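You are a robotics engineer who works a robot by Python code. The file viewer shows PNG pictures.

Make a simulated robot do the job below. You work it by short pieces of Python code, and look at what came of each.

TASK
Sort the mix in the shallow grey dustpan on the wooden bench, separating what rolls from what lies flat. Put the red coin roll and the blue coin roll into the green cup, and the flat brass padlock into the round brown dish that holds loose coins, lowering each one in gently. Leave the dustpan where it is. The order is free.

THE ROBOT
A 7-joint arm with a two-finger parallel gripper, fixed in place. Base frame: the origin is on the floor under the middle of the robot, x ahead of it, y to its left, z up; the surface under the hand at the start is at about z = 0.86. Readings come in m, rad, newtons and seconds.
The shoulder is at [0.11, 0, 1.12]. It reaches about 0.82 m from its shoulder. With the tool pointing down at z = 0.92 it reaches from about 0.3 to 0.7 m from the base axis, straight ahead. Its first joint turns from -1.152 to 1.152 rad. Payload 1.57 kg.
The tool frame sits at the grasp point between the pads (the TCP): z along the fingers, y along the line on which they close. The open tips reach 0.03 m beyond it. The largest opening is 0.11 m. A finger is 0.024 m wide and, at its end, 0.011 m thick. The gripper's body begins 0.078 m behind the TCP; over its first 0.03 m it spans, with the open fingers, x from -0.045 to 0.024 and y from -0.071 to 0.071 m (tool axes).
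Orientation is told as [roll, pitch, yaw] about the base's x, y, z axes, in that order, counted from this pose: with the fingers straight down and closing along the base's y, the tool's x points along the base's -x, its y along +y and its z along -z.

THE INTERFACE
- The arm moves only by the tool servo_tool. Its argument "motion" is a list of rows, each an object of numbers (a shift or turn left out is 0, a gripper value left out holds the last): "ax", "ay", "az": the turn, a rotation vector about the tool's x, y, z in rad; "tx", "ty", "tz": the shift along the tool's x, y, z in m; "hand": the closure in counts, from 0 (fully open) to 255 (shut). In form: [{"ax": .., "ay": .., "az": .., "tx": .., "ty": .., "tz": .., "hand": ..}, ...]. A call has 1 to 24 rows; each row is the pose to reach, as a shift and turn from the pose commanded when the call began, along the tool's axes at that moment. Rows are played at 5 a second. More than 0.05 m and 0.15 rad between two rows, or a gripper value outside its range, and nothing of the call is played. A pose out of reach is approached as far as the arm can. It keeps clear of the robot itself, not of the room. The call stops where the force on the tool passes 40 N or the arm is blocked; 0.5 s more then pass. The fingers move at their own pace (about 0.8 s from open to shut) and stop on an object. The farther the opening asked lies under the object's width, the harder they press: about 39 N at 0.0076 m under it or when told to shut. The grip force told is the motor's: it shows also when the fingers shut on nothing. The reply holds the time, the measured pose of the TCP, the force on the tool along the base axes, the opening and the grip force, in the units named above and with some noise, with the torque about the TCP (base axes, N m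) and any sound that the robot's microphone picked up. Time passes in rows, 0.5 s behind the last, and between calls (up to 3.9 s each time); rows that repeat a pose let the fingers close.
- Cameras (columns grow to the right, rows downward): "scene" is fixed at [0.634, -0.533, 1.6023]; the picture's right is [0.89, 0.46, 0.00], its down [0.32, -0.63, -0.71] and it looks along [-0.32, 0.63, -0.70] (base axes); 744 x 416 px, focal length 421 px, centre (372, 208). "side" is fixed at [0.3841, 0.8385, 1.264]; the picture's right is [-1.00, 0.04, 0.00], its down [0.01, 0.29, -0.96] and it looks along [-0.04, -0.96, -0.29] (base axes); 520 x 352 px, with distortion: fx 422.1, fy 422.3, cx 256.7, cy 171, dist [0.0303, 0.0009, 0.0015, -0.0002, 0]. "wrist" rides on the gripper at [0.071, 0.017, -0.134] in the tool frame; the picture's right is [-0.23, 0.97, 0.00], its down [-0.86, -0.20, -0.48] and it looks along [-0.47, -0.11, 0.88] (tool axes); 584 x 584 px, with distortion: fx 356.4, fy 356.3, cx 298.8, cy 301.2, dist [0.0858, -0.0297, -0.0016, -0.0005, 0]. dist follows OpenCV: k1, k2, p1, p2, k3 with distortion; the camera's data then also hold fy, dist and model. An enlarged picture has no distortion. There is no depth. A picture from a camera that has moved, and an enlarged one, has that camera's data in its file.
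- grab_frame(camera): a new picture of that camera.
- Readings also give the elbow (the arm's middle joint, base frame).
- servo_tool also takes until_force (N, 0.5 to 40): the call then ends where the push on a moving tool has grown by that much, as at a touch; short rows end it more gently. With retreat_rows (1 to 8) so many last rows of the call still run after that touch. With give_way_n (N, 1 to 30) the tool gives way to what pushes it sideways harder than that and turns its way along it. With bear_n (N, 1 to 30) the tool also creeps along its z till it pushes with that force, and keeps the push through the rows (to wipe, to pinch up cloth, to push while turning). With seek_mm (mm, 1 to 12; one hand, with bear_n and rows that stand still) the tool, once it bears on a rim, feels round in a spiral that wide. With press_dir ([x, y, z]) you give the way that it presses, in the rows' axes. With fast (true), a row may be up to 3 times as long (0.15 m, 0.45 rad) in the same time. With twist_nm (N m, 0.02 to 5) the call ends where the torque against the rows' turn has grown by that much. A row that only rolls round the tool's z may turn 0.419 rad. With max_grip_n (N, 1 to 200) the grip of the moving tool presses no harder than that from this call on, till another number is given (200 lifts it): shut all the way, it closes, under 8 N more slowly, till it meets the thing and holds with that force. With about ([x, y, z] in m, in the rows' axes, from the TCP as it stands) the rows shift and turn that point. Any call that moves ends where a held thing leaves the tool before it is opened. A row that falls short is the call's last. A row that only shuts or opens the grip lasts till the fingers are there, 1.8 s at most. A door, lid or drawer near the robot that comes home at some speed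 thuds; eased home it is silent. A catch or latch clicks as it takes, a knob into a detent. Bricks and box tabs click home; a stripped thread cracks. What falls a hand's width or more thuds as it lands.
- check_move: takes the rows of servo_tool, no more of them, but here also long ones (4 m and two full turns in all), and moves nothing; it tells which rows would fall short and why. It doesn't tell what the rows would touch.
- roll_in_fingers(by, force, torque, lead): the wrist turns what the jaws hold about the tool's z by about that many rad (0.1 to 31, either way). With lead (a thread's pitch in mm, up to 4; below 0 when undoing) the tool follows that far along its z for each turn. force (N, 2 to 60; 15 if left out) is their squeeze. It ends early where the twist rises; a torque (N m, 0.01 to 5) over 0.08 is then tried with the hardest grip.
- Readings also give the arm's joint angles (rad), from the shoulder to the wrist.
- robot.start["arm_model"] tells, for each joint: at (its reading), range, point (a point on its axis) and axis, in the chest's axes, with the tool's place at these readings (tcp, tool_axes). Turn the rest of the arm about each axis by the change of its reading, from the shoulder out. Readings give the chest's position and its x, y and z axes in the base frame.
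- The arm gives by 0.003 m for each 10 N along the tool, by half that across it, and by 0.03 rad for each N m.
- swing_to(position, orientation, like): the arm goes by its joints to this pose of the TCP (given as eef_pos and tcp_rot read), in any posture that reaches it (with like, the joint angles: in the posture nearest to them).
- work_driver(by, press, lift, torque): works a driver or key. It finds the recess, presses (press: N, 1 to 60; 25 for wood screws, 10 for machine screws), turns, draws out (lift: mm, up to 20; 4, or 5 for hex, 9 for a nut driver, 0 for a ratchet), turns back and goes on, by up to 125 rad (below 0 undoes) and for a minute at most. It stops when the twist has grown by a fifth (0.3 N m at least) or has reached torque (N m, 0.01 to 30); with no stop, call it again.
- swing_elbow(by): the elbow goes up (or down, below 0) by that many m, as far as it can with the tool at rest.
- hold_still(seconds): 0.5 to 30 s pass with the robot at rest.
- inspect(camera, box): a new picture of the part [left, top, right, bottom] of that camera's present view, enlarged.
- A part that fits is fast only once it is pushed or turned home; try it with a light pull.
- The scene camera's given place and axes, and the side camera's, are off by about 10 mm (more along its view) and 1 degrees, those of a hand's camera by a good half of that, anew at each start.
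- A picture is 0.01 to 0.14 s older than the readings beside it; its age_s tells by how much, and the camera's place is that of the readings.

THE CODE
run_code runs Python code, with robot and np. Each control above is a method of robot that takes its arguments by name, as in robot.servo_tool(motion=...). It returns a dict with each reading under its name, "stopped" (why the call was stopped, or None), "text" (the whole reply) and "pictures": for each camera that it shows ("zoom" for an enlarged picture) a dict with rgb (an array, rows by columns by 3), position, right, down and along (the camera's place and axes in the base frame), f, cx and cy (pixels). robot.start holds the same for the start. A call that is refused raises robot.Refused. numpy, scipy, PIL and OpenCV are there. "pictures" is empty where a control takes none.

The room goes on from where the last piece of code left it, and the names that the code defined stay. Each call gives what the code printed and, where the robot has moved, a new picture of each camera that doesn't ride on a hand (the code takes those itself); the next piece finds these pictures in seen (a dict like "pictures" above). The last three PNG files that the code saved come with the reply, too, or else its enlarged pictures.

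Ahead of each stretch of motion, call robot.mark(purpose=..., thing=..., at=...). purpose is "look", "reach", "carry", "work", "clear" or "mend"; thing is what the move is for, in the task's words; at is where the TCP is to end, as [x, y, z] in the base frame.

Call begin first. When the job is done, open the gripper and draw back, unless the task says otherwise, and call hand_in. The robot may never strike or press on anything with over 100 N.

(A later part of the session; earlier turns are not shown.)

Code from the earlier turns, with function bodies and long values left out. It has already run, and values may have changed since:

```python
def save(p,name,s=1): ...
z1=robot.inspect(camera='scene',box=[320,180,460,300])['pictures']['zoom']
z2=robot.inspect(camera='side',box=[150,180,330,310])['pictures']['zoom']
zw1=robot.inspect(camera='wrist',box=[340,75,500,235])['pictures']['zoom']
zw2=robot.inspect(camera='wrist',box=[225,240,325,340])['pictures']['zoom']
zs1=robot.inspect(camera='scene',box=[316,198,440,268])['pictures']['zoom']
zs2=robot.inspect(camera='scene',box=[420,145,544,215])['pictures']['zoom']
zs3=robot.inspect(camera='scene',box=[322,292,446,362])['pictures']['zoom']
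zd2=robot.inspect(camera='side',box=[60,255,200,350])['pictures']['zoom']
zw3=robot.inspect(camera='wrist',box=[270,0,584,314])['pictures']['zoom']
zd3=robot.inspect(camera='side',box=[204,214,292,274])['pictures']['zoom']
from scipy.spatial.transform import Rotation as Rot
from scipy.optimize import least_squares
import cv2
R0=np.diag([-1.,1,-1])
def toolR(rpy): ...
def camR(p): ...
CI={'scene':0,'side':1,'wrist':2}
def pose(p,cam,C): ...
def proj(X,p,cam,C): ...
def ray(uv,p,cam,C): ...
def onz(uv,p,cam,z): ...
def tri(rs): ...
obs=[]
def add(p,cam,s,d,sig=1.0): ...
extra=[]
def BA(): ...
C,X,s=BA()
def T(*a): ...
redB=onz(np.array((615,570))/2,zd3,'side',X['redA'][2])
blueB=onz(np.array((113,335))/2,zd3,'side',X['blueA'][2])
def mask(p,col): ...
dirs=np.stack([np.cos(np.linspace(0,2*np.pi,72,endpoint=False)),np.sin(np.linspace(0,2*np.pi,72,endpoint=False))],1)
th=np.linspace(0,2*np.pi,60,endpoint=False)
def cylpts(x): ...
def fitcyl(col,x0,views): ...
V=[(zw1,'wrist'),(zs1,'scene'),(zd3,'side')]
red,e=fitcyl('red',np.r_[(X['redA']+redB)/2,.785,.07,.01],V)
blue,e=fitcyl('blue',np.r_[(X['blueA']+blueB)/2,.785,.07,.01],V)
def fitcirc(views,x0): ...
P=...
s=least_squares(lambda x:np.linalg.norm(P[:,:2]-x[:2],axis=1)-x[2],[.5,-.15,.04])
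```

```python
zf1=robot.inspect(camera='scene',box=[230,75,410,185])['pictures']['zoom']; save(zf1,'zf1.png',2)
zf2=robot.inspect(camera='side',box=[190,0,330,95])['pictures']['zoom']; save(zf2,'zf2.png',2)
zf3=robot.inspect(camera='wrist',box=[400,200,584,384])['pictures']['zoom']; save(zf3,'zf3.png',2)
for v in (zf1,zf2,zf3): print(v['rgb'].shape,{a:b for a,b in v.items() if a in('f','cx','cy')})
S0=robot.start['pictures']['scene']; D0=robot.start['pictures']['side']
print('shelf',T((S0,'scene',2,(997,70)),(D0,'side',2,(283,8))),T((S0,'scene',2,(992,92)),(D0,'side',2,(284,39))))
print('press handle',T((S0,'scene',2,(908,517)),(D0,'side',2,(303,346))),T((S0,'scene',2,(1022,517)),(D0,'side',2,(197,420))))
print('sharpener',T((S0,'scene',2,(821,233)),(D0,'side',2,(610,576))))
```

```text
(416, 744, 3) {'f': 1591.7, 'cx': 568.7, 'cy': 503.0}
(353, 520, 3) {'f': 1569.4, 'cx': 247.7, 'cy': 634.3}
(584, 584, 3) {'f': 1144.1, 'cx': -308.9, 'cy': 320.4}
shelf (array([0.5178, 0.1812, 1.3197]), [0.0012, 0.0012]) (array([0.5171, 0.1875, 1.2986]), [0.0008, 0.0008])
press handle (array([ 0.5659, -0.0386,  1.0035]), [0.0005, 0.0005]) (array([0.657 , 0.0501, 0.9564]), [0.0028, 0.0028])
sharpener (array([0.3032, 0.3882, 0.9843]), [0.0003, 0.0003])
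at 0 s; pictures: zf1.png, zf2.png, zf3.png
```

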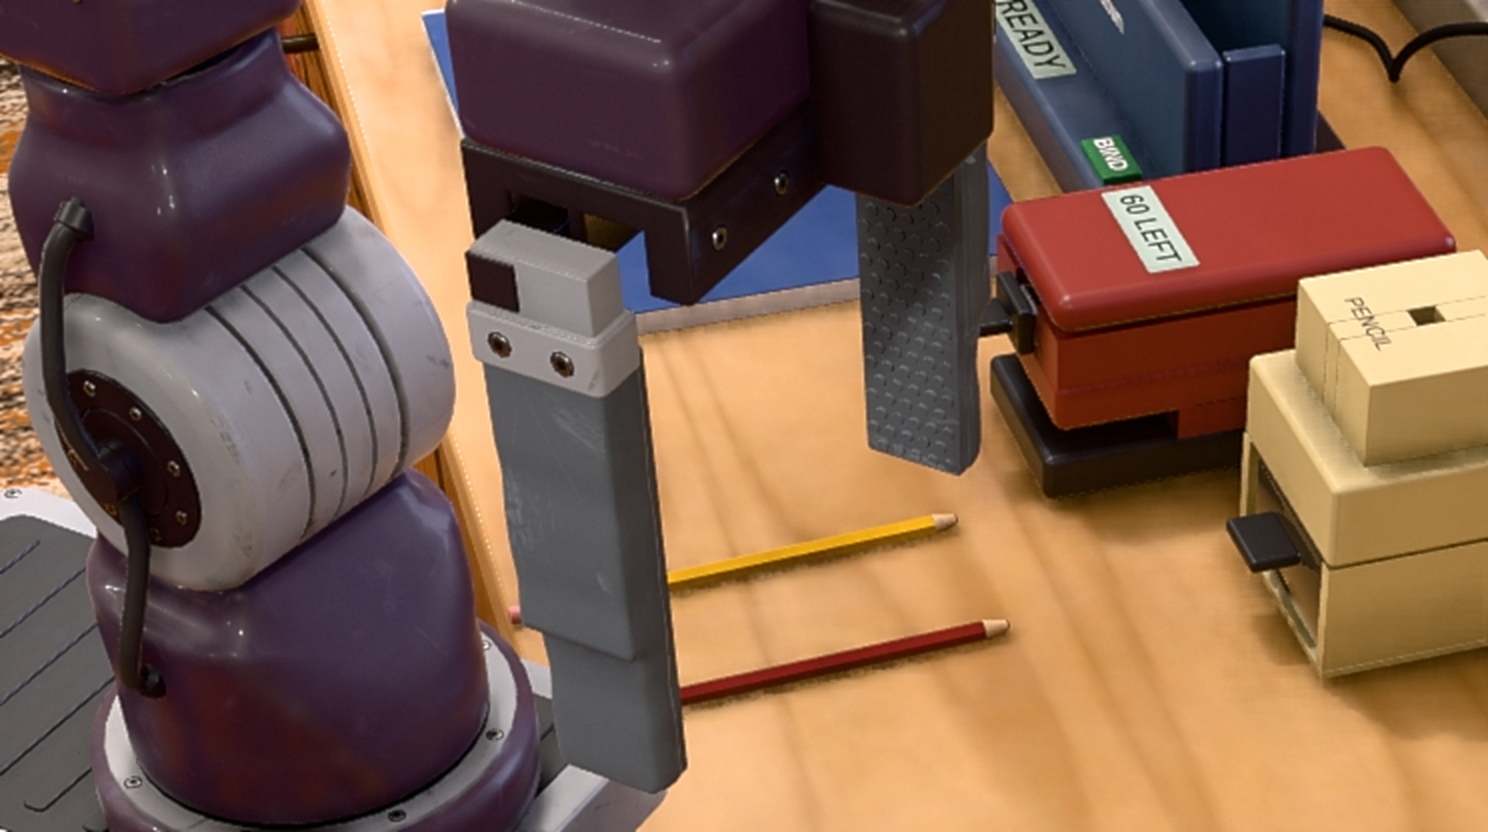

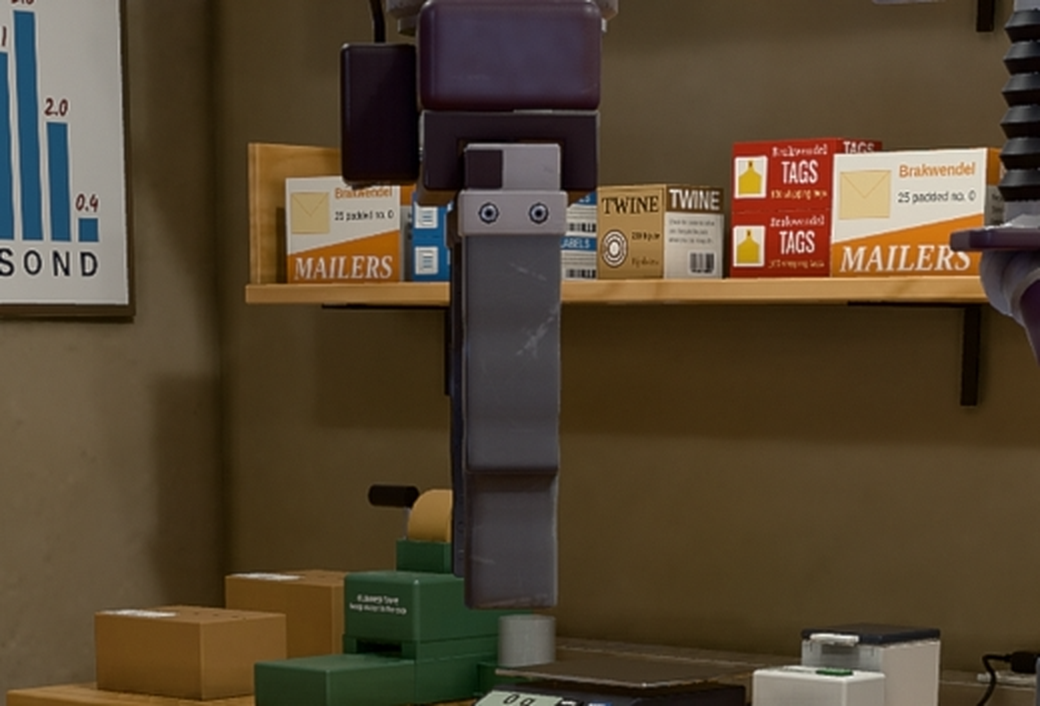

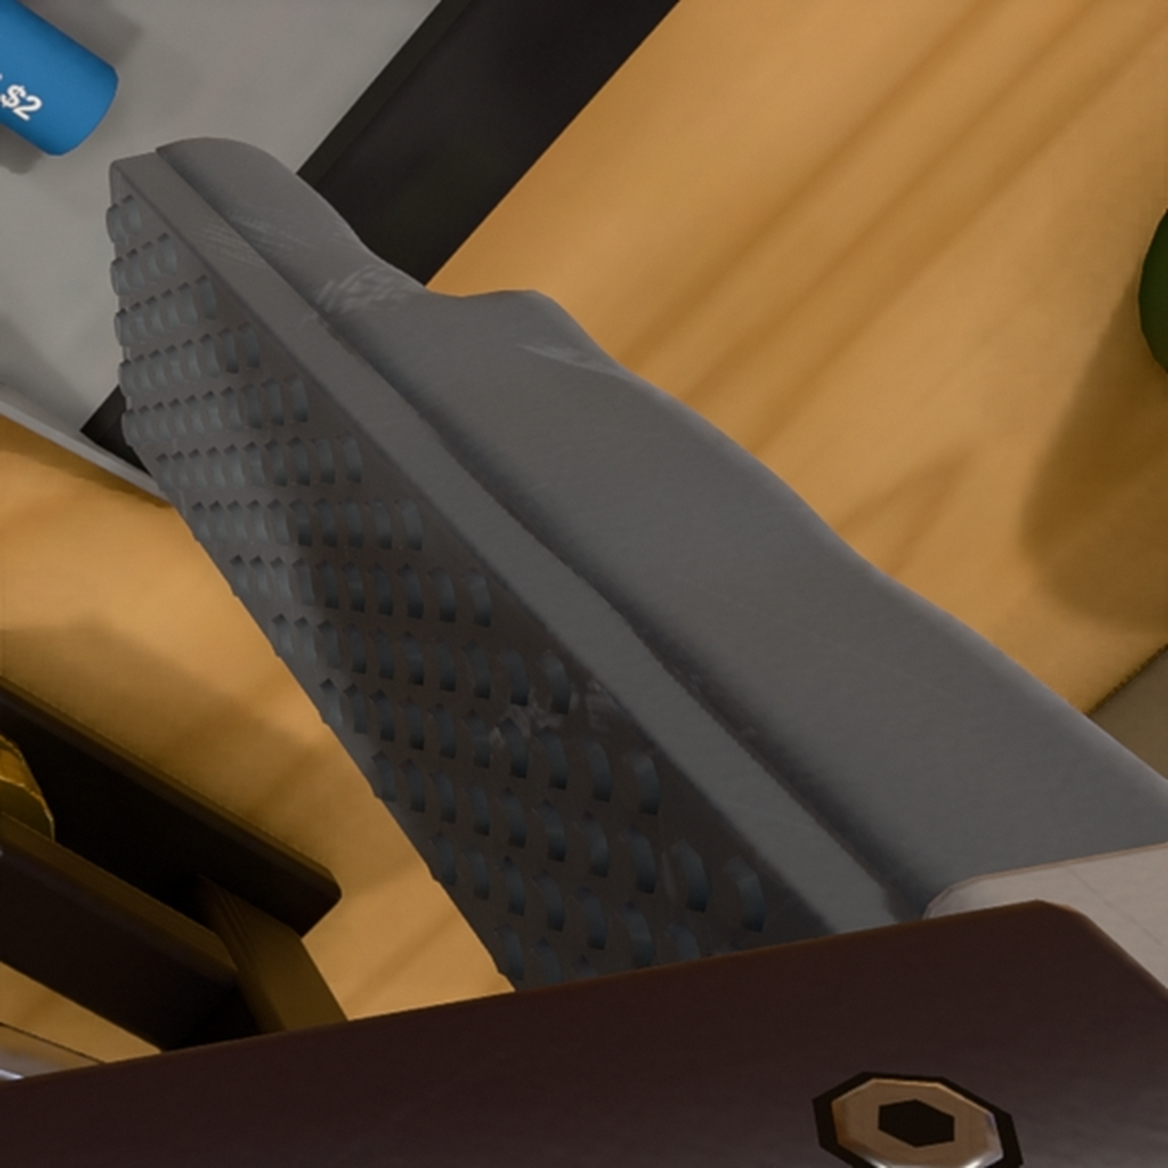

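```python
AM=robot.start['arm_model']; CH=np.array([0.11,0,1.12])
def fk(q,full=False):
    R=np.eye(3); t=np.zeros(3); pts=[]
    for i in range(7):
        p=np.array(AM['point'][i]); a=np.array(AM['axis'][i]); a=a/np.linalg.norm(a)
        pts.append(R@p+t+CH)
        Ri=Rot.from_rotvec(a*(q[i]-AM['at'][i])).as_matrix()
        t=t+R@(p-Ri@p); R=R@Ri
    P=R@np.array(AM['tcp'])+t+CH; RR=R@np.array(AM['tool_axes']).T
    return (P,RR,np.array(pts)) if full else (P,RR)
P0,Rs,pp=fk(AM['at'],True); print(P0,pp)
def onplane(uv,p,cam,n,d):
    t,dd=ray(uv,p,cam,C); n=np.array(n,float); return t+dd*(d-t@n)/(dd@n)
for uv in [(112,162),(156,149),(205,138),(255,148),(300,180),(360,240),(430,292),(470,296),(535,291),(620,368),(760,465),(880,572),(1166,780),(835,930),(400,470)]:
    x=onplane(np.array(uv)/2,zf3,'wrist',[1,0,0],P0[0]-.012); print(uv,(x-P0)@R0)
print('tip corners scene')
for uv in [(869,448),(962,475)]: print((onplane(np.array(uv)/2,zf1,'scene',[0,1,0],P0[1]+.055)-P0)@R0)
for uv in [(563,762),(660,792)]: print((onplane(np.array(uv)/2,zf1,'scene',[0,1,0],P0[1]-.065)-P0)@R0)
print('side')
for uv in [(466,608),(557,608),(466,472),(559,472),(489,213),(538,213)]: print((onplane(np.array(uv)/2,zf2,'side',[0,1,0],P0[1]+.065)-P0)@R0)
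print('inner rim',fitcirc([(zs2,'scene',1,[(293,112),(360,70),(475,140),(402,182),(325,161),(456,169)]),(zd2,'side',1,[(149,125),(280,56),(356,95),(222,164),(197,75),(316,142),(168,153)])],[.5,.35,.95,.04]))
```

```text
[ 0.3391 -0.0926  1.2232] [[ 0.11    0.      1.006 ]
 [ 0.11    0.      1.12  ]
 [ 0.1012  0.0011  1.2205]
 [ 0.1069 -0.0013  1.4575]
 [ 0.1857 -0.0164  1.4766]
 [ 0.3391 -0.0926  1.4602]
 [ 0.3391 -0.0926  1.3962]]
(112, 162) [0.012  0.0588 0.0279]
(156, 149) [0.012  0.0622 0.0286]
(205, 138) [0.012  0.0657 0.0286]
(255, 148) [0.012  0.068  0.0245]
(300, 180) [0.012  0.0685 0.0167]
(360, 240) [0.012  0.068  0.0046]
(430, 292) [ 0.012   0.0686 -0.0052]
(470, 296) [ 0.012   0.0702 -0.0069]
(535, 291) [ 0.012   0.0735 -0.008 ]
(620, 368) [ 0.012   0.073  -0.0197]
(760, 465) [ 0.012   0.0737 -0.0327]
(880, 572) [ 0.012   0.0732 -0.0439]
(1166, 780) [ 0.012   0.0739 -0.0616]
(835, 930) [ 0.012   0.0592 -0.0667]
(400, 470) [ 0.012   0.0589 -0.026 ]
tip corners scene
[0.0089 0.055  0.0258]
[-0.0143  0.055   0.0254]
[ 0.0089 -0.065   0.0256]
[-0.0135 -0.065   0.0244]
side
[-0.012   0.065   0.0287]
[0.0126 0.065  0.0287]
[-0.012   0.065  -0.0069]
[ 0.0128  0.065  -0.0069]
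[-0.006   0.065  -0.0723]
[ 0.0067  0.065  -0.0724]
inner rim (array([0.5323, 0.3147, 0.9518, 0.0367]), np.float64(0.38157508770471366))
at 0 s; pictures: none, as the robot has not moved
```

```python
zf4=robot.inspect(camera='wrist',box=[60,255,244,439])['pictures']['zoom']; save(zf4,'zf4.png',2)
zf5=robot.inspect(camera='scene',box=[200,0,420,123])['pictures']['zoom']; save(zf5,'zf5.png',2)
```

```text
at 0 s; pictures: zf4.png, zf5.png
```

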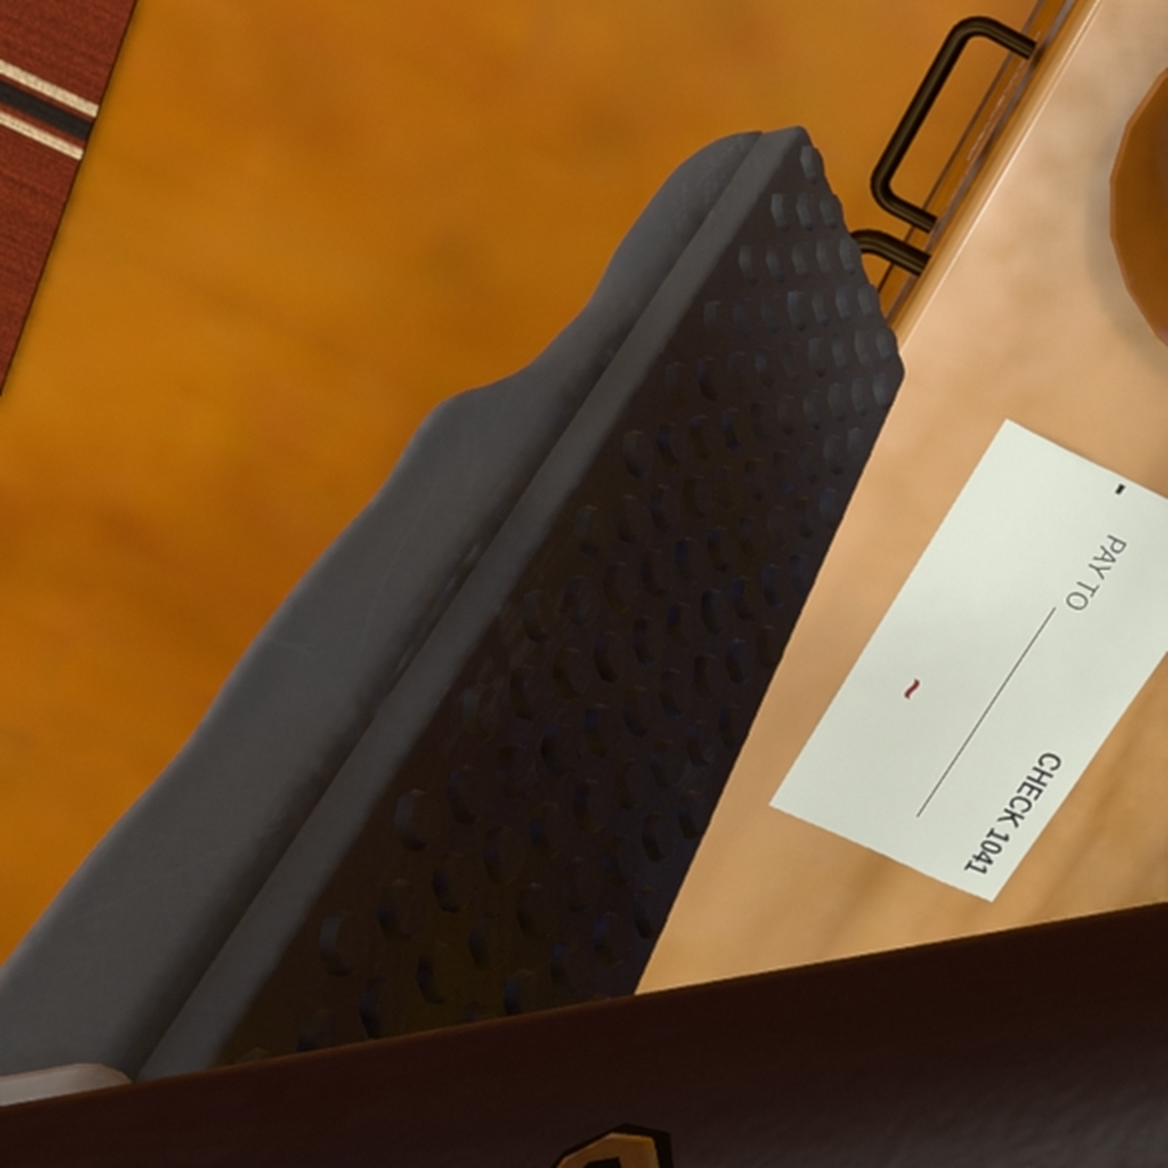

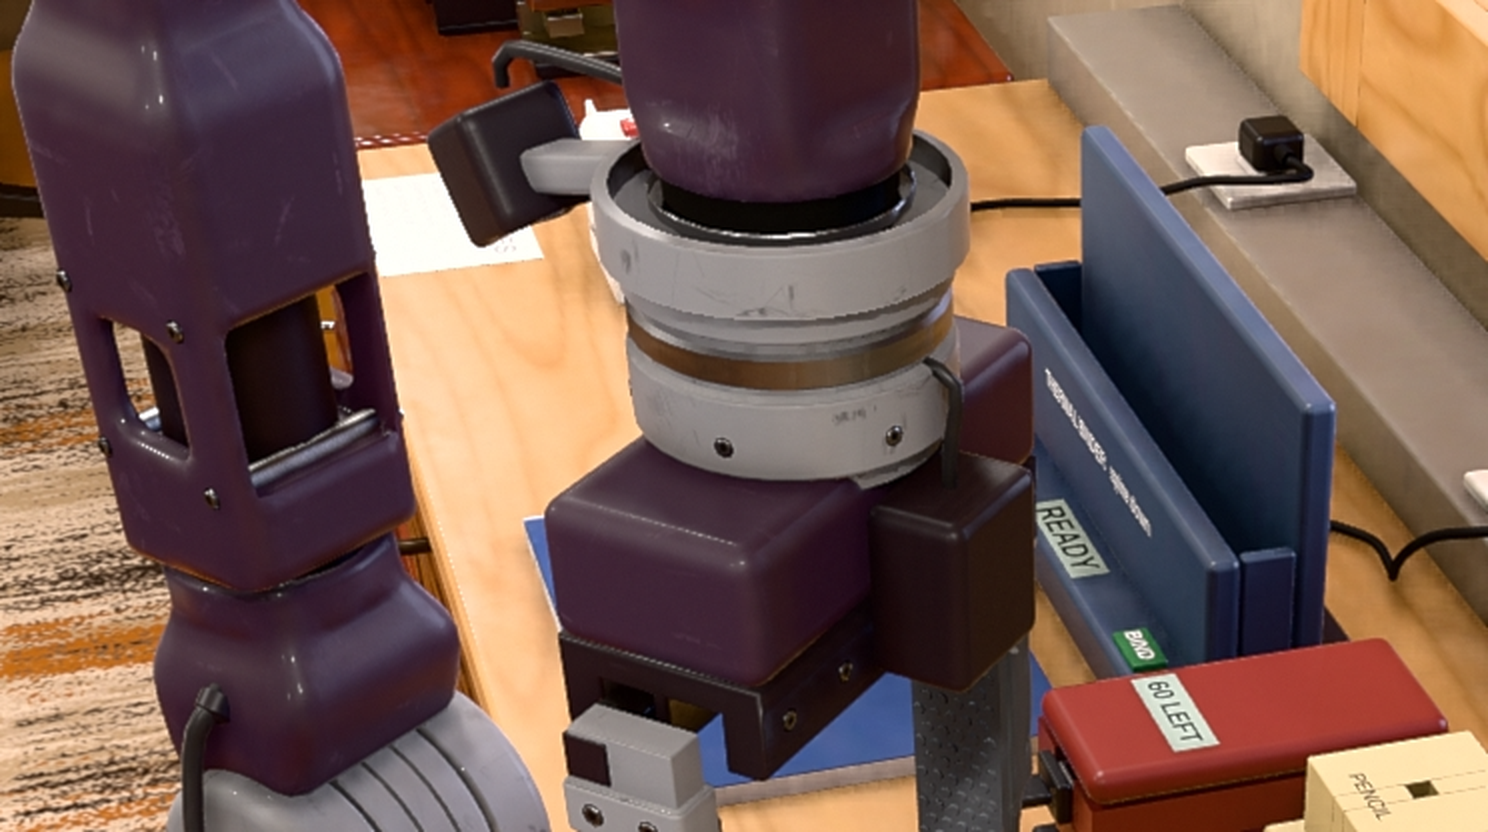

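```python
gobs=[]  # (P,R,width,sx,sy,pic,cam,uv)
for sx,sy,p,cam,uv in [(1,1,zf3,'wrist',(112,162)),(-1,1,zf3,'wrist',(126,443)),(1,-1,zf4,'wrist',(803,127)),(-1,-1,zf4,'wrist',(904,372)),
   (1,1,zf1,'scene',(869,448)),(-1,1,zf1,'scene',(962,475)),(-1,-1,zf1,'scene',(686,768)),(-1,1,zf2,'side',(466,607)),(1,1,zf2,'side',(556,607))]:
    gobs.append((P0,Rs,.110,sx,sy,p,cam,np.array(uv)/2))
def BA():
    names=sorted(set(o[0] for o in obs)); C0=np.zeros((3,6))
    names=[n for n in names if sum(o[0]==n for o in obs)>1]
    X0=np.array([tri([ray(o[3],o[1],o[2],C0) for o in obs if o[0]==n]) for n in names])
    sg=np.array([[.007,.007,.012,.012,.012,.012]]*2+[[.004,.004,.006,.007,.007,.007]])
    G0=np.array([.012,.0006,.0295])
    def res(x):
        C=x[:18].reshape(3,6); G=x[18:21]; X=dict(zip(names,x[21:].reshape(-1,3)))
        r=[(C/sg).ravel(),(G-G0)/[.0005,.0005,.001]]
        for k,p,cam,uv,s in obs:
            if k in X: r.append((proj(X[k],p,cam,C)-uv)/s)
        zs=np.array([X[k][2] for k in names if k[0] in 'rf' and len(k)==2]); r.append((zs-zs.mean())/.001)
        r.append([(X['tp'][2]-X['tm'][2])/.001,(X['lp'][2]-X['lm'][2])/.001,(X['bp'][2]-X['lp'][2])/.002])
        for P,R,w,sx,sy,p,cam,uv in gobs:
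            r.append((proj(P+R@[sx*G[0],sy*(w/2+G[1]),G[2]],p,cam,C)-uv)/2)
        return np.concatenate(r)
    s=least_squares(res,np.r_[C0.ravel(),G0,X0.ravel()],loss='soft_l1',f_scale=2,x_scale=0.01)
    return s.x[:18].reshape(3,6),dict(zip(names,s.x[21:].reshape(-1,3))),s
C,X,s=BA()
print(C,s.x[18:21]); print(np.abs(s.fun).max(), s.cost, s.fun[-18:])
cov=np.linalg.inv(s.jac.T@s.jac); print('sd',np.sqrt(np.diag(cov))[21:24])
for k in ['f1','f7','r3','lp','lm','tp','tm','c1','c3']: print(k,X[k])
red,e=fitcyl('red',red,V); print(red,e,np.degrees(red[3]))
blue,e=fitcyl('blue',blue,V); print(blue,e,np.degrees(blue[3]))
LK=[((528,556),(646,410),(588,322)),((692,672),(826,367),(436,396)),((568,843),(878,486),(303,334)),((404,728),(694,531),(454,267))]
lk=np.array([T((zw1,'wrist',2,a),(zs1,'scene',2,b),(zd3,'side',2,c))[0] for a,b,c in LK]); print(lk,lk.mean(0))
CUPV=[(zs2,'scene',1,[(293,112),(360,70),(475,140),(402,182),(325,161),(456,169)]),(zd2,'side',1,[(149,125),(280,56),(356,95),(222,164),(197,75),(316,142),(168,153)])]
print('inner rim',fitcirc(CUPV,[.5,.35,.95,.04]))
```

```text
[[ 0.0003  0.0056 -0.0057  0.0015  0.0183 -0.0021]
 [ 0.0028 -0.0006  0.0082  0.0061 -0.0002 -0.0034]
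 [-0.0018  0.0003 -0.0009 -0.0053  0.0001 -0.0023]] [0.0116 0.0007 0.0295]
1.52335203212816 9.12105394721356 [-0.9823  0.0363  1.1278  0.2527 -0.1974 -0.2338  0.1272 -0.0393 -0.2294 -0.2357 -0.4483  0.1258  0.451   0.171   0.4706  0.0401 -0.6514  0.0356]
sd [0.0013 0.0016 0.0029]
f1 [0.3237 0.1371 0.8664]
f7 [0.4501 0.0106 0.8666]
r3 [0.3065 0.0355 0.8668]
lp [0.3763 0.2325 0.8623]
lm [0.5458 0.0622 0.8623]
tp [0.2251 0.0826 0.9107]
tm [ 0.3951 -0.0878  0.9104]
c1 [ 0.467  -0.172   0.8679]
c3 [ 0.5013 -0.1454  0.8679]
[0.3253 0.0966 0.8755 0.786  0.0688 0.0097] 0.604841314852572 45.036443152477474
[0.4093 0.0121 0.8765 0.7843 0.0687 0.0107] 0.5365968861912437 44.93626537270221
[[0.3524 0.0441 0.8807]
 [0.3782 0.0703 0.8802]
 [0.4011 0.047  0.8808]
 [0.375  0.0209 0.8808]] [0.3767 0.0456 0.8806]
inner rim (array([0.5321, 0.3119, 0.9513, 0.0367]), np.float64(0.3719801997890711))
at 0 s; pictures: none, as the robot has not moved
```

```python
from scipy.spatial.transform import Slerp
from scipy.interpolate import PchipInterpolator, BSpline
U=np.array([1,1,0])/2**.5; Vv=np.array([-1,1,0])/2**.5; Z=np.array([0,0,1.])
def hand(w): return float(np.clip(255*(1-w/.11),0,255))
cmd=dict(P=P0.copy(),R=Rot.from_matrix(Rs).as_matrix(),h=0.)
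def rows_of(poses,hs=None):
    rows=[]
    for i,(P,R) in enumerate(poses):
        t=cmd['R'].T@(P-cmd['P']); a=Rot.from_matrix(cmd['R'].T@R).as_rotvec()
        d=dict(tx=t[0],ty=t[1],tz=t[2],ax=a[0],ay=a[1],az=a[2])
        if hs is not None and hs[i] is not None: d['hand']=hs[i]
        rows.append({k:float(v) for k,v in d.items()})
    return rows
def ease(n,a=.25):
    t=np.linspace(0,1,1001); v=np.minimum(1,np.minimum(t,1-t)/a); v=v*v*(3-2*v)+.08; s=np.cumsum(v); s=(s-s[0])/(s[-1]-s[0])
    return np.interp(np.arange(1,n+1)/n,t,s)
def curve(ctrl,R1,n,rot=(0,1),P_=None,R_=None):
    P_=cmd['P'] if P_ is None else P_; R_=cmd['R'] if R_ is None else R_
    c=np.array([P_]+list(ctrl)); k=min(2,len(c)-1)
    kn=np.r_[[0]*k,np.linspace(0,1,len(c)-k+1),[1]*k]; pts=BSpline(kn,c,k)(np.linspace(0,1,500))
    L=np.r_[0,np.cumsum(np.linalg.norm(np.diff(pts,axis=0),axis=1)+1e-9)]; L/=L[-1]
    sl=Slerp([0,1],Rot.from_matrix([R_,R1])); out=[]
    for s in ease(n):
        w=np.clip((s-rot[0])/(rot[1]-rot[0]),0,1)
        out.append((np.array([np.interp(s,L,pts[:,j]) for j in range(3)]),sl(w).as_matrix()))
    return out
last={}
def play(poses,hs=None,**kw):
    r=robot.servo_tool(motion=rows_of(poses,hs),**kw)
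    print(r['text']); last['r']=r
    last['P']=np.array(r['eef_pos']); last['R']=toolR(r['tcp_rot']); last['q']=np.array(r['joint angles'])
    if r['stopped']: cmd['P'],cmd['R']=last['P'].copy(),last['R'].copy()
    else: cmd['P'],cmd['R']=poses[-1][0].copy(),poses[-1][1].copy()
    print('err',last['P']-poses[-1][0],Rot.from_matrix(last['R']@poses[-1][1].T).as_rotvec(),'stopped',r['stopped'])
    return r
lockc=lk.mean(0); g=lockc+Vv*.004
Rl=toolR([0,0,-np.pi/4]); tgt=np.array([g[0],g[1],.955])
ps=curve([tgt+Z*.09,tgt],Rl,12,rot=(0,.9))
print(robot.check_move(motion=rows_of(ps))['text'])
robot.mark(purpose='reach',thing='flat brass padlock',at=[float(g[0]),float(g[1]),0.899])
r=play(ps,[hand(.06)*min(1,(i+1)/7) for i in range(12)])
print(r['pictures'].keys())
w1=robot.grab_frame(camera='wrist')['pictures']['wrist']; save(w1,'w1.png',2); print({a:b for a,b in w1.items() if a!='rgb'})
```

```text
every row is in reach
clock: 2.9
eef_pos: [0.3732, 0.0494, 0.9537]
tcp_rot: [-0.003, -0.001, -0.787]
ft_force: [-0.3, 0.8, 0.3]
ft_torque: [-0.02, -0.01, 0.02]
gripper_width: 0.0597
grasp_force: 0.1
joint angles: [-0.278, 0.419, 0.099, 2.426, -0.14, 0.305, 1.288]
elbow: [0.2634, 0.0477, 1.418]
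joints allow a turn about the tool's z of: [3.142, -5.236]
chest position: [0.1098, 0.0003, 1.1193]
chest axes: [[1.0, 0.0, 0.0], [0.0, 1.0, 0.0], [0.0, 0.0, 1.0]]
err [-0.0006  0.001  -0.0013] [-0.0028  0.0014 -0.0016] stopped None
dict_keys([])
{'position': array([0.334 , 0.1104, 1.0885]), 'right': array([ 0.8504,  0.5262, -0.0028]), 'down': array([ 0.4631, -0.7458,  0.4788]), 'along': array([ 0.2499, -0.4085, -0.8779]), 'f': 356.4, 'cx': 298.8, 'cy': 301.2, 'fy': 356.3, 'dist': array([ 0.0858, -0.0297, -0.0016, -0.0005,  0.    ]), 'model': 'radial', 'age_s': 0.05}
at 3 s; pictures: scene, side, w1.png
```

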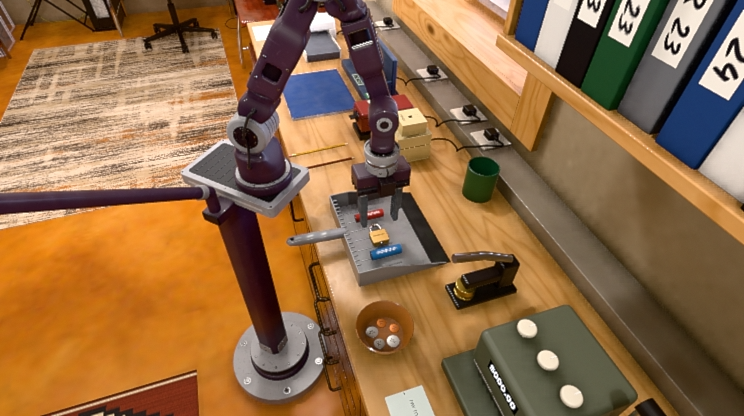

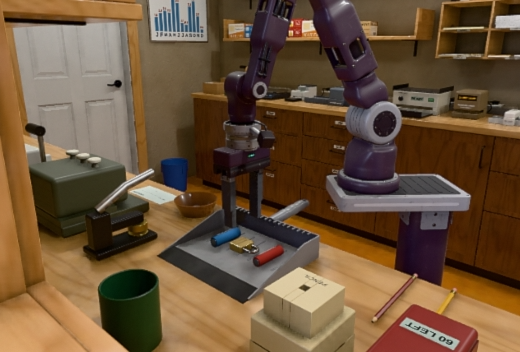

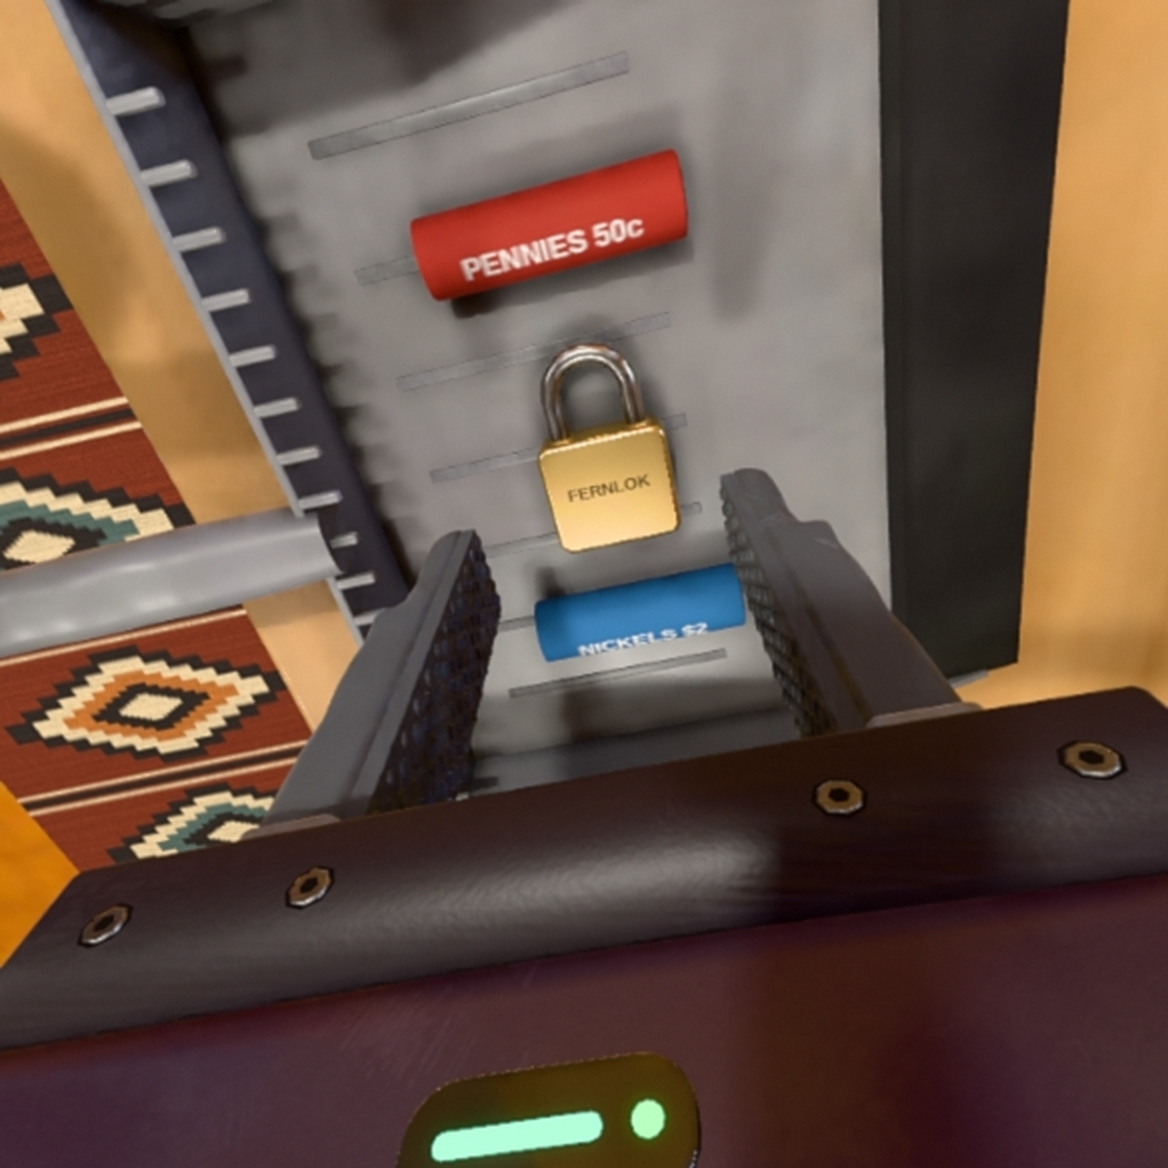

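```python
W0=robot.start['pictures']['wrist']
# camera-in-tool (nominal), from the start
Rct=cmdR0=Rot.from_matrix(Rs).as_matrix().T@camR(W0); 
def toolfromcam(p):
    R=camR(p)@Rct.T; return p['position']-R@tct,R
tct=Rs.T@(W0['position']-P0); print(tct, toolfromcam(w1), fk(last['q'])[0])
d=dict(r1=(312,151),f1=(626,62),r2=(358,277),r3=(398,385),f3=(669,319),r4=(432,476),f4=(686,420),f5=(701,507),r7=(511,694),f7=(725,653))
for k,uv in d.items():
    if k in X: print(k,proj(X[k],w1,'wrist',C)*2-uv)
za=robot.inspect(camera='scene',box=[316,185,440,255])['pictures']['zoom']; save(za,'za.png',2)
zb=robot.inspect(camera='side',box=[195,195,295,263])['pictures']['zoom']; save(zb,'zb.png',2)
Pn,Rn=toolfromcam(w1)
for sx in (1,-1):
    for sy in (1,-1):
        x=Pn+Rn@[sx*.0116,sy*.0306,.0295]; print(sx,sy,proj(x,za,'scene',C)*2,proj(x,zb,'side',C)*2,proj(x,w1,'wrist',C)*2)
```

```text
[ 0.0726  0.017  -0.1342] (array([0.3728, 0.0469, 0.9542]), array([[-0.7058,  0.7084, -0.003 ],
       [ 0.7084,  0.7058, -0.0004],
       [ 0.0018, -0.0024, -1.    ]])) [0.3736 0.0489 0.9547]
f1 [4.0789 0.1579]
r2 [0.2287 3.4911]
r3 [0.5341 3.8998]
f3 [3.3543 2.8013]
r4 [0.0828 5.1455]
f4 [2.6947 2.6499]
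f5 [1.506  3.7116]
f7 [3.2079 4.0594]
1 1 [881.414  354.7134] [432.6063 347.2428] [718.85  475.614]
1 -1 [574.0187 425.0543] [654.59   252.3164] [474.4911 528.9759]
-1 1 [924.2    439.5196] [346.331 312.971] [731.8448 561.0634]
-1 -1 [612.2786 512.3842] [568.7501 221.3676] [501.6404 608.0779]
at 3 s; pictures: za.png, zb.png
```

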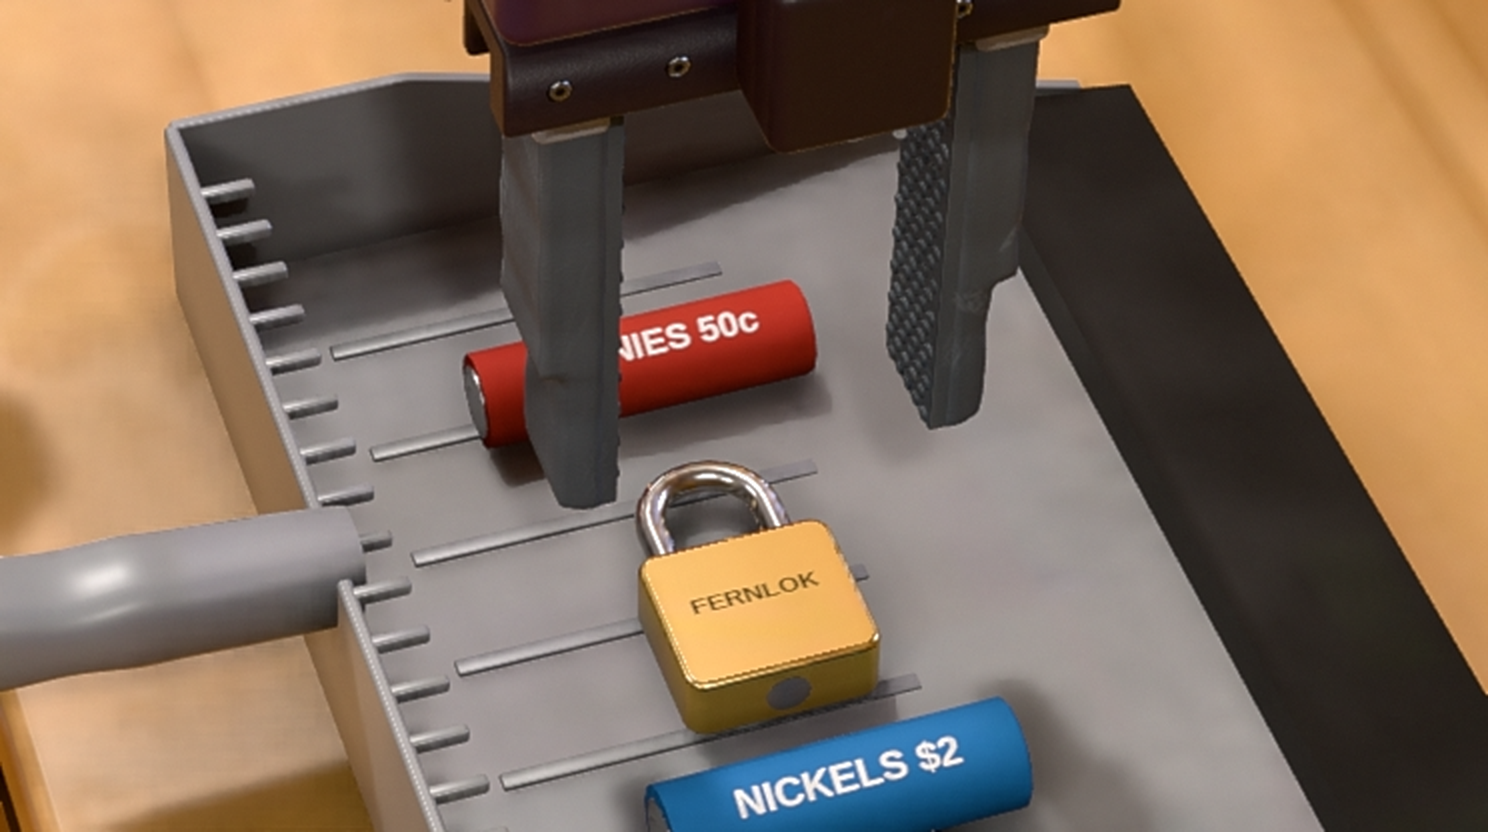

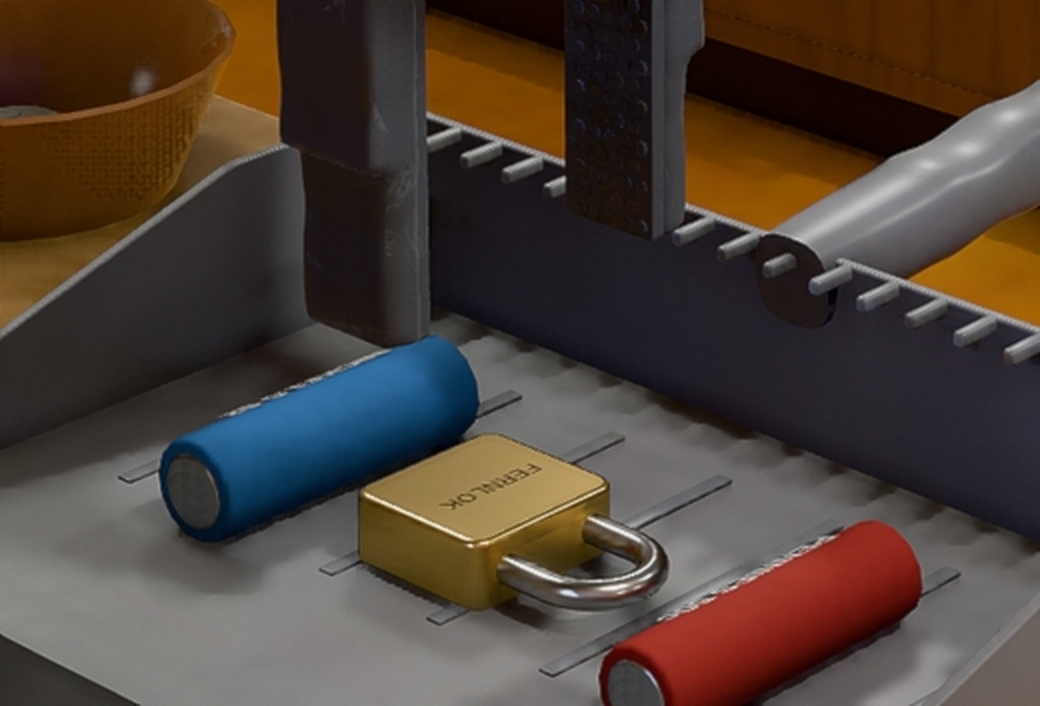

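```python
for i in range(3):
    rr=robot.grab_frame(camera='wrist'); print(rr['pictures']['wrist']['position'],rr['pictures']['wrist']['along'],list(rr.keys()))
tct=np.array([.071,.017,-.134])
Pa,Ra=toolfromcam(W0); Pn,Rn=toolfromcam(w1); print(Pa,Pn)
gobs=[(Pa,Ra)+o[2:] for o in gobs[:9]]
add(w1,'wrist',2,d,sig=.6)
for sx,sy,p,cam,uv in [(1,1,za,'scene',(888,344)),(-1,1,za,'scene',(929,429)),(-1,-1,za,'scene',(615,502)),(1,-1,zb,'side',(652,240)),(-1,-1,zb,'side',(567,210)),(1,1,zb,'side',(430,335)),(1,1,w1,'wrist',(721,476)),(1,-1,w1,'wrist',(474,530))]:
    gobs.append((Pn,Rn,.06,sx,sy,p,cam,np.array(uv)/2))
C,X,s=BA()
print(C,s.x[18:21]); print(np.abs(s.fun).max(), s.cost, s.fun[-34:])
cov=np.linalg.inv(s.jac.T@s.jac); print('sd',np.sqrt(np.diag(cov))[21:24])
def remeasure():
    global red,blue,lk,cup,dish
    for k in ['f1','f7','r3','lp','lm','tp','tm','c1','c3']: print(k,X[k])
    red,e=fitcyl('red',red,V); print(red,e,np.degrees(red[3]))
    blue,e=fitcyl('blue',blue,V); print(blue,e,np.degrees(blue[3]))
    lk=np.array([T((zw1,'wrist',2,a),(zs1,'scene',2,b),(zd3,'side',2,c))[0] for a,b,c in LK]); print('lock',lk.mean(0))
    cup=fitcirc(CUPV,[.5,.35,.95,.04])[0]; print('inner rim',cup)
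    dish=np.mean([X['c%d'%i] for i in range(1,6)],0); print('coins',dish)
    P=np.array([onz(uv,zs3,'scene',dish[2]-.002) for uv in [(259,250),(487,255),(290,180),(450,178)]]+[onz(uv,zw2,'wrist',dish[2]-.002) for uv in [(160,220),(442,230),(400,320),(340,355),(300,108)]])
    s=least_squares(lambda x:np.linalg.norm(P[:,:2]-x[:2],axis=1)-x[2],[.5,-.15,.04]); print('dish floor',s.x); dish[:2]=s.x[:2]
remeasure()
```

```text
[0.334  0.1104 1.0885] [ 0.2499 -0.4085 -0.8779] ['stopped', 'text', 'taken', 'pictures']
[0.334  0.1104 1.0885] [ 0.2499 -0.4085 -0.8779] ['stopped', 'text', 'taken', 'pictures']
[0.334  0.1104 1.0885] [ 0.2499 -0.4085 -0.8779] ['stopped', 'text', 'taken', 'pictures']
[ 0.3375 -0.0926  1.2234] [0.3717 0.048  0.9544]
[[ 0.0002  0.0055 -0.0109  0.001   0.0169 -0.0012]
 [ 0.0044  0.0001  0.0001  0.005   0.0002 -0.0048]
 [-0.0021 -0.0005 -0.0027 -0.0031 -0.0004 -0.0032]] [0.0117 0.001  0.0295]
1.4112762709678999 12.312584638287586 [-1.0218  0.0795  1.0943  0.2109 -0.1451 -0.4086  0.0495 -0.2556 -0.2118 -0.2551 -0.5496  0.0489  0.5295 -0.0386  0.4249 -0.168  -0.8215 -0.1419
 -0.4279  0.2722  0.0173  0.1598 -0.0138  0.2934 -0.105  -0.1485 -0.2328 -0.3558 -0.4288 -0.2226 -0.2777 -0.1754 -0.124  -0.258 ]
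sd [0.0004 0.0004 0.0013]
f1 [0.3213 0.1388 0.8633]
f7 [0.4488 0.0113 0.8633]
r3 [0.304  0.0364 0.8637]
lp [0.3744 0.2351 0.8591]
lm [0.5455 0.0633 0.8589]
tp [0.2219 0.0839 0.9081]
tm [ 0.3935 -0.0879  0.9077]
c1 [ 0.4659 -0.1728  0.8646]
c3 [ 0.5005 -0.1459  0.8645]
[0.3229 0.098  0.8725 0.7858 0.0694 0.0098] 0.5889927652350815 45.02018833847012
[0.4078 0.0129 0.8733 0.7841 0.0693 0.0108] 0.5458879614866141 44.923599727695574
lock [0.3748 0.0466 0.8776]
inner rim [0.5319 0.3149 0.9488 0.037 ]
coins [ 0.4877 -0.165   0.8646]
dish floor [ 0.4879 -0.165   0.0368]
at 3 s; pictures: none, as the robot has not moved
```

```python
OFF=np.array([-.0018,-.0004,-.0002])  # camera frame minus commanded/read frame
cmd['P']=cmd['P']+OFF
def play(poses,hs=None,**kw):
    r=robot.servo_tool(motion=rows_of(poses,hs),**kw)
    print('\n'.join(l for l in r['text'].split('\n') if not l.startswith('chest'))); last['r']=r
    last['P']=np.array(r['eef_pos'])+OFF; last['R']=toolR(r['tcp_rot']); last['q']=np.array(r['joint angles'])
    if r['stopped']: cmd['P'],cmd['R']=last['P'].copy(),last['R'].copy()
    else: cmd['P'],cmd['R']=poses[-1][0].copy(),poses[-1][1].copy()
    print('err',last['P']-poses[-1][0],Rot.from_matrix(last['R']@poses[-1][1].T).as_rotvec(),'stopped',r['stopped'])
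    return r
def wpic(name='w.png',s=2):
    w=robot.grab_frame(camera='wrist')['pictures']['wrist']; save(w,name,s); print('camTCP',toolfromcam(w)[0],'cmd',cmd['P']); return w
lockc=lk.mean(0); g=lockc+Vv*.004; g[2]=.896
ps=curve([g],Rl,5); ps+=[ps[-1]]*2
robot.mark(purpose='reach',thing='flat brass padlock',at=[float(x) for x in g-OFF])
r=play(ps,[hand(.058)]*6+[255.],max_grip_n=25)
w2=wpic()
```

```text
clock: 5.3
eef_pos: [0.3735, 0.0491, 0.8957]
tcp_rot: [-0.003, -0.001, -0.787]
ft_force: [-0.1, -0.5, -0.5]
mean force: [-0.04, 0.08, -0.23]
ft_torque: [-0.02, -0.01, -0.02]
gripper_width: 0.0398
grasp_force: 22.6
joint angles: [-0.351, 0.632, 0.01, 2.464, -0.145, 0.051, 1.29]
elbow: [0.3209, 0.0753, 1.3759]
joints allow a turn about the tool's z of: [3.142, -4.887]
err [-0.0003 -0.0007 -0.0005] [-0.0028  0.0014 -0.0016] stopped None
camTCP [0.3717 0.0499 0.8963] cmd [0.372  0.0494 0.896 ]
at 5 s; pictures: scene, side, w.png
```

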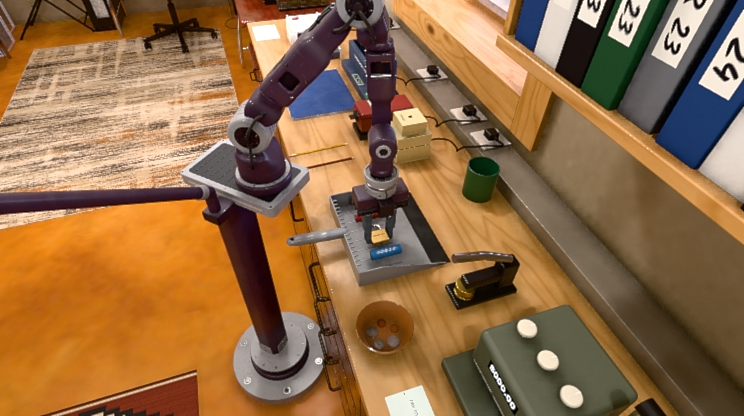

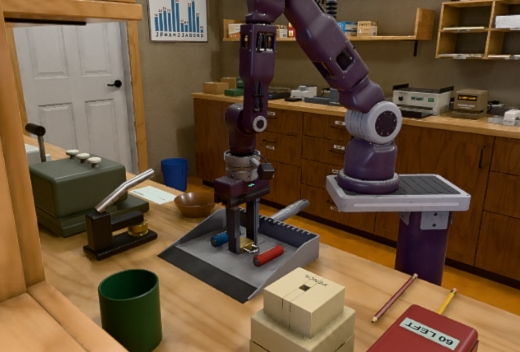

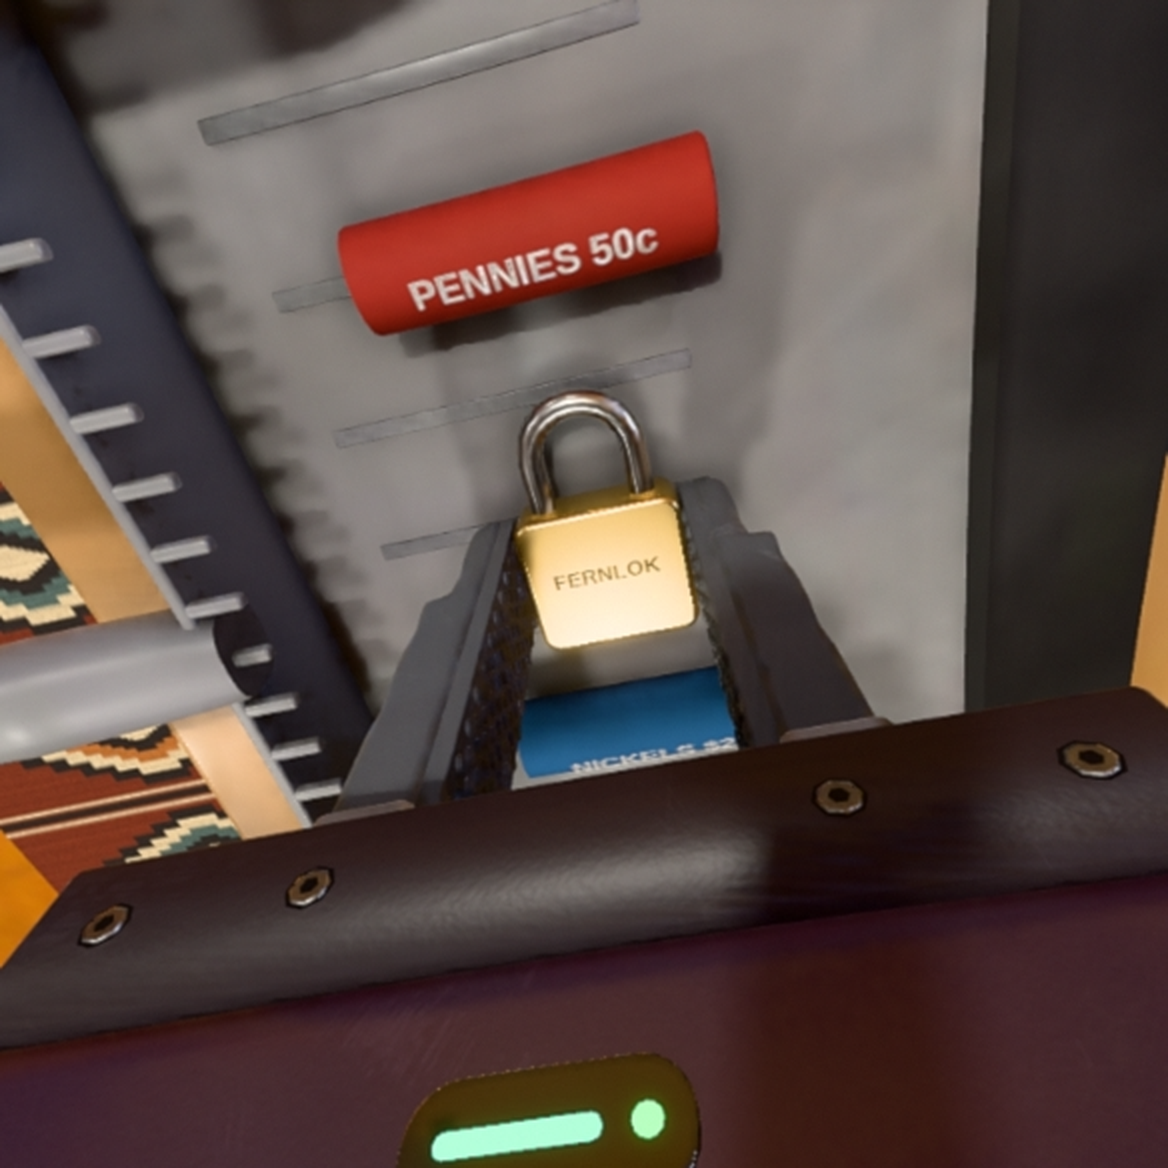

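```python
add(w2,'wrist',2,dict(r1=(203,133),f1=(637,9),r2=(276,303),r3=(338,439),f3=(691,357),r4=(384,552)),sig=1)
pl=np.array([dish[0],dish[1],.909])-Vv*.004
ps=curve([[g[0],g[1],.995],[pl[0],pl[1],.995],pl],Rl,15)
print(np.array([p for p,_ in ps]))
robot.mark(purpose='carry',thing='flat brass padlock',at=[float(pl[0]-OFF[0]),float(pl[1]-OFF[1]),.898])
r=play(ps)
w3=wpic()
zc=robot.inspect(camera='scene',box=[322,292,446,362])['pictures']['zoom']; save(zc,'zc.png')
```

```text
[[ 0.372   0.0494  0.9   ]
 [ 0.3725  0.0486  0.9124]
 [ 0.3749  0.0441  0.935 ]
 [ 0.382   0.0311  0.9606]
 [ 0.3935  0.01    0.9793]
 [ 0.4073 -0.0151  0.9898]
 [ 0.4218 -0.0417  0.9943]
 [ 0.4364 -0.0685  0.9948]
 [ 0.451  -0.0952  0.9921]
 [ 0.4653 -0.1212  0.9848]
 [ 0.4781 -0.1446  0.9701]
 [ 0.4869 -0.1609  0.9471]
 [ 0.4902 -0.1668  0.9252]
 [ 0.4907 -0.1678  0.913 ]
 [ 0.4908 -0.1679  0.909 ]]
clock: 8.7
eef_pos: [0.4932, -0.1671, 0.9097]
tcp_rot: [-0.004, 0.0, -0.786]
ft_force: [0.3, -0.4, -0.8]
ft_torque: [0.0, -0.02, 0.01]
gripper_width: 0.0395
grasp_force: 22.2
joint angles: [0.401, 0.789, 0.152, 1.805, -0.208, 0.564, 0.668]
elbow: [0.3493, -0.0977, 1.3381]
joints allow a turn about the tool's z of: [3.316, -4.538]
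err [0.0006 0.0004 0.0005] [-0.0028  0.0028 -0.0006] stopped None
camTCP [ 0.4925 -0.1676  0.9094] cmd [ 0.4908 -0.1679  0.909 ]
at 9 s; pictures: scene, side, w.png, zc.png
```

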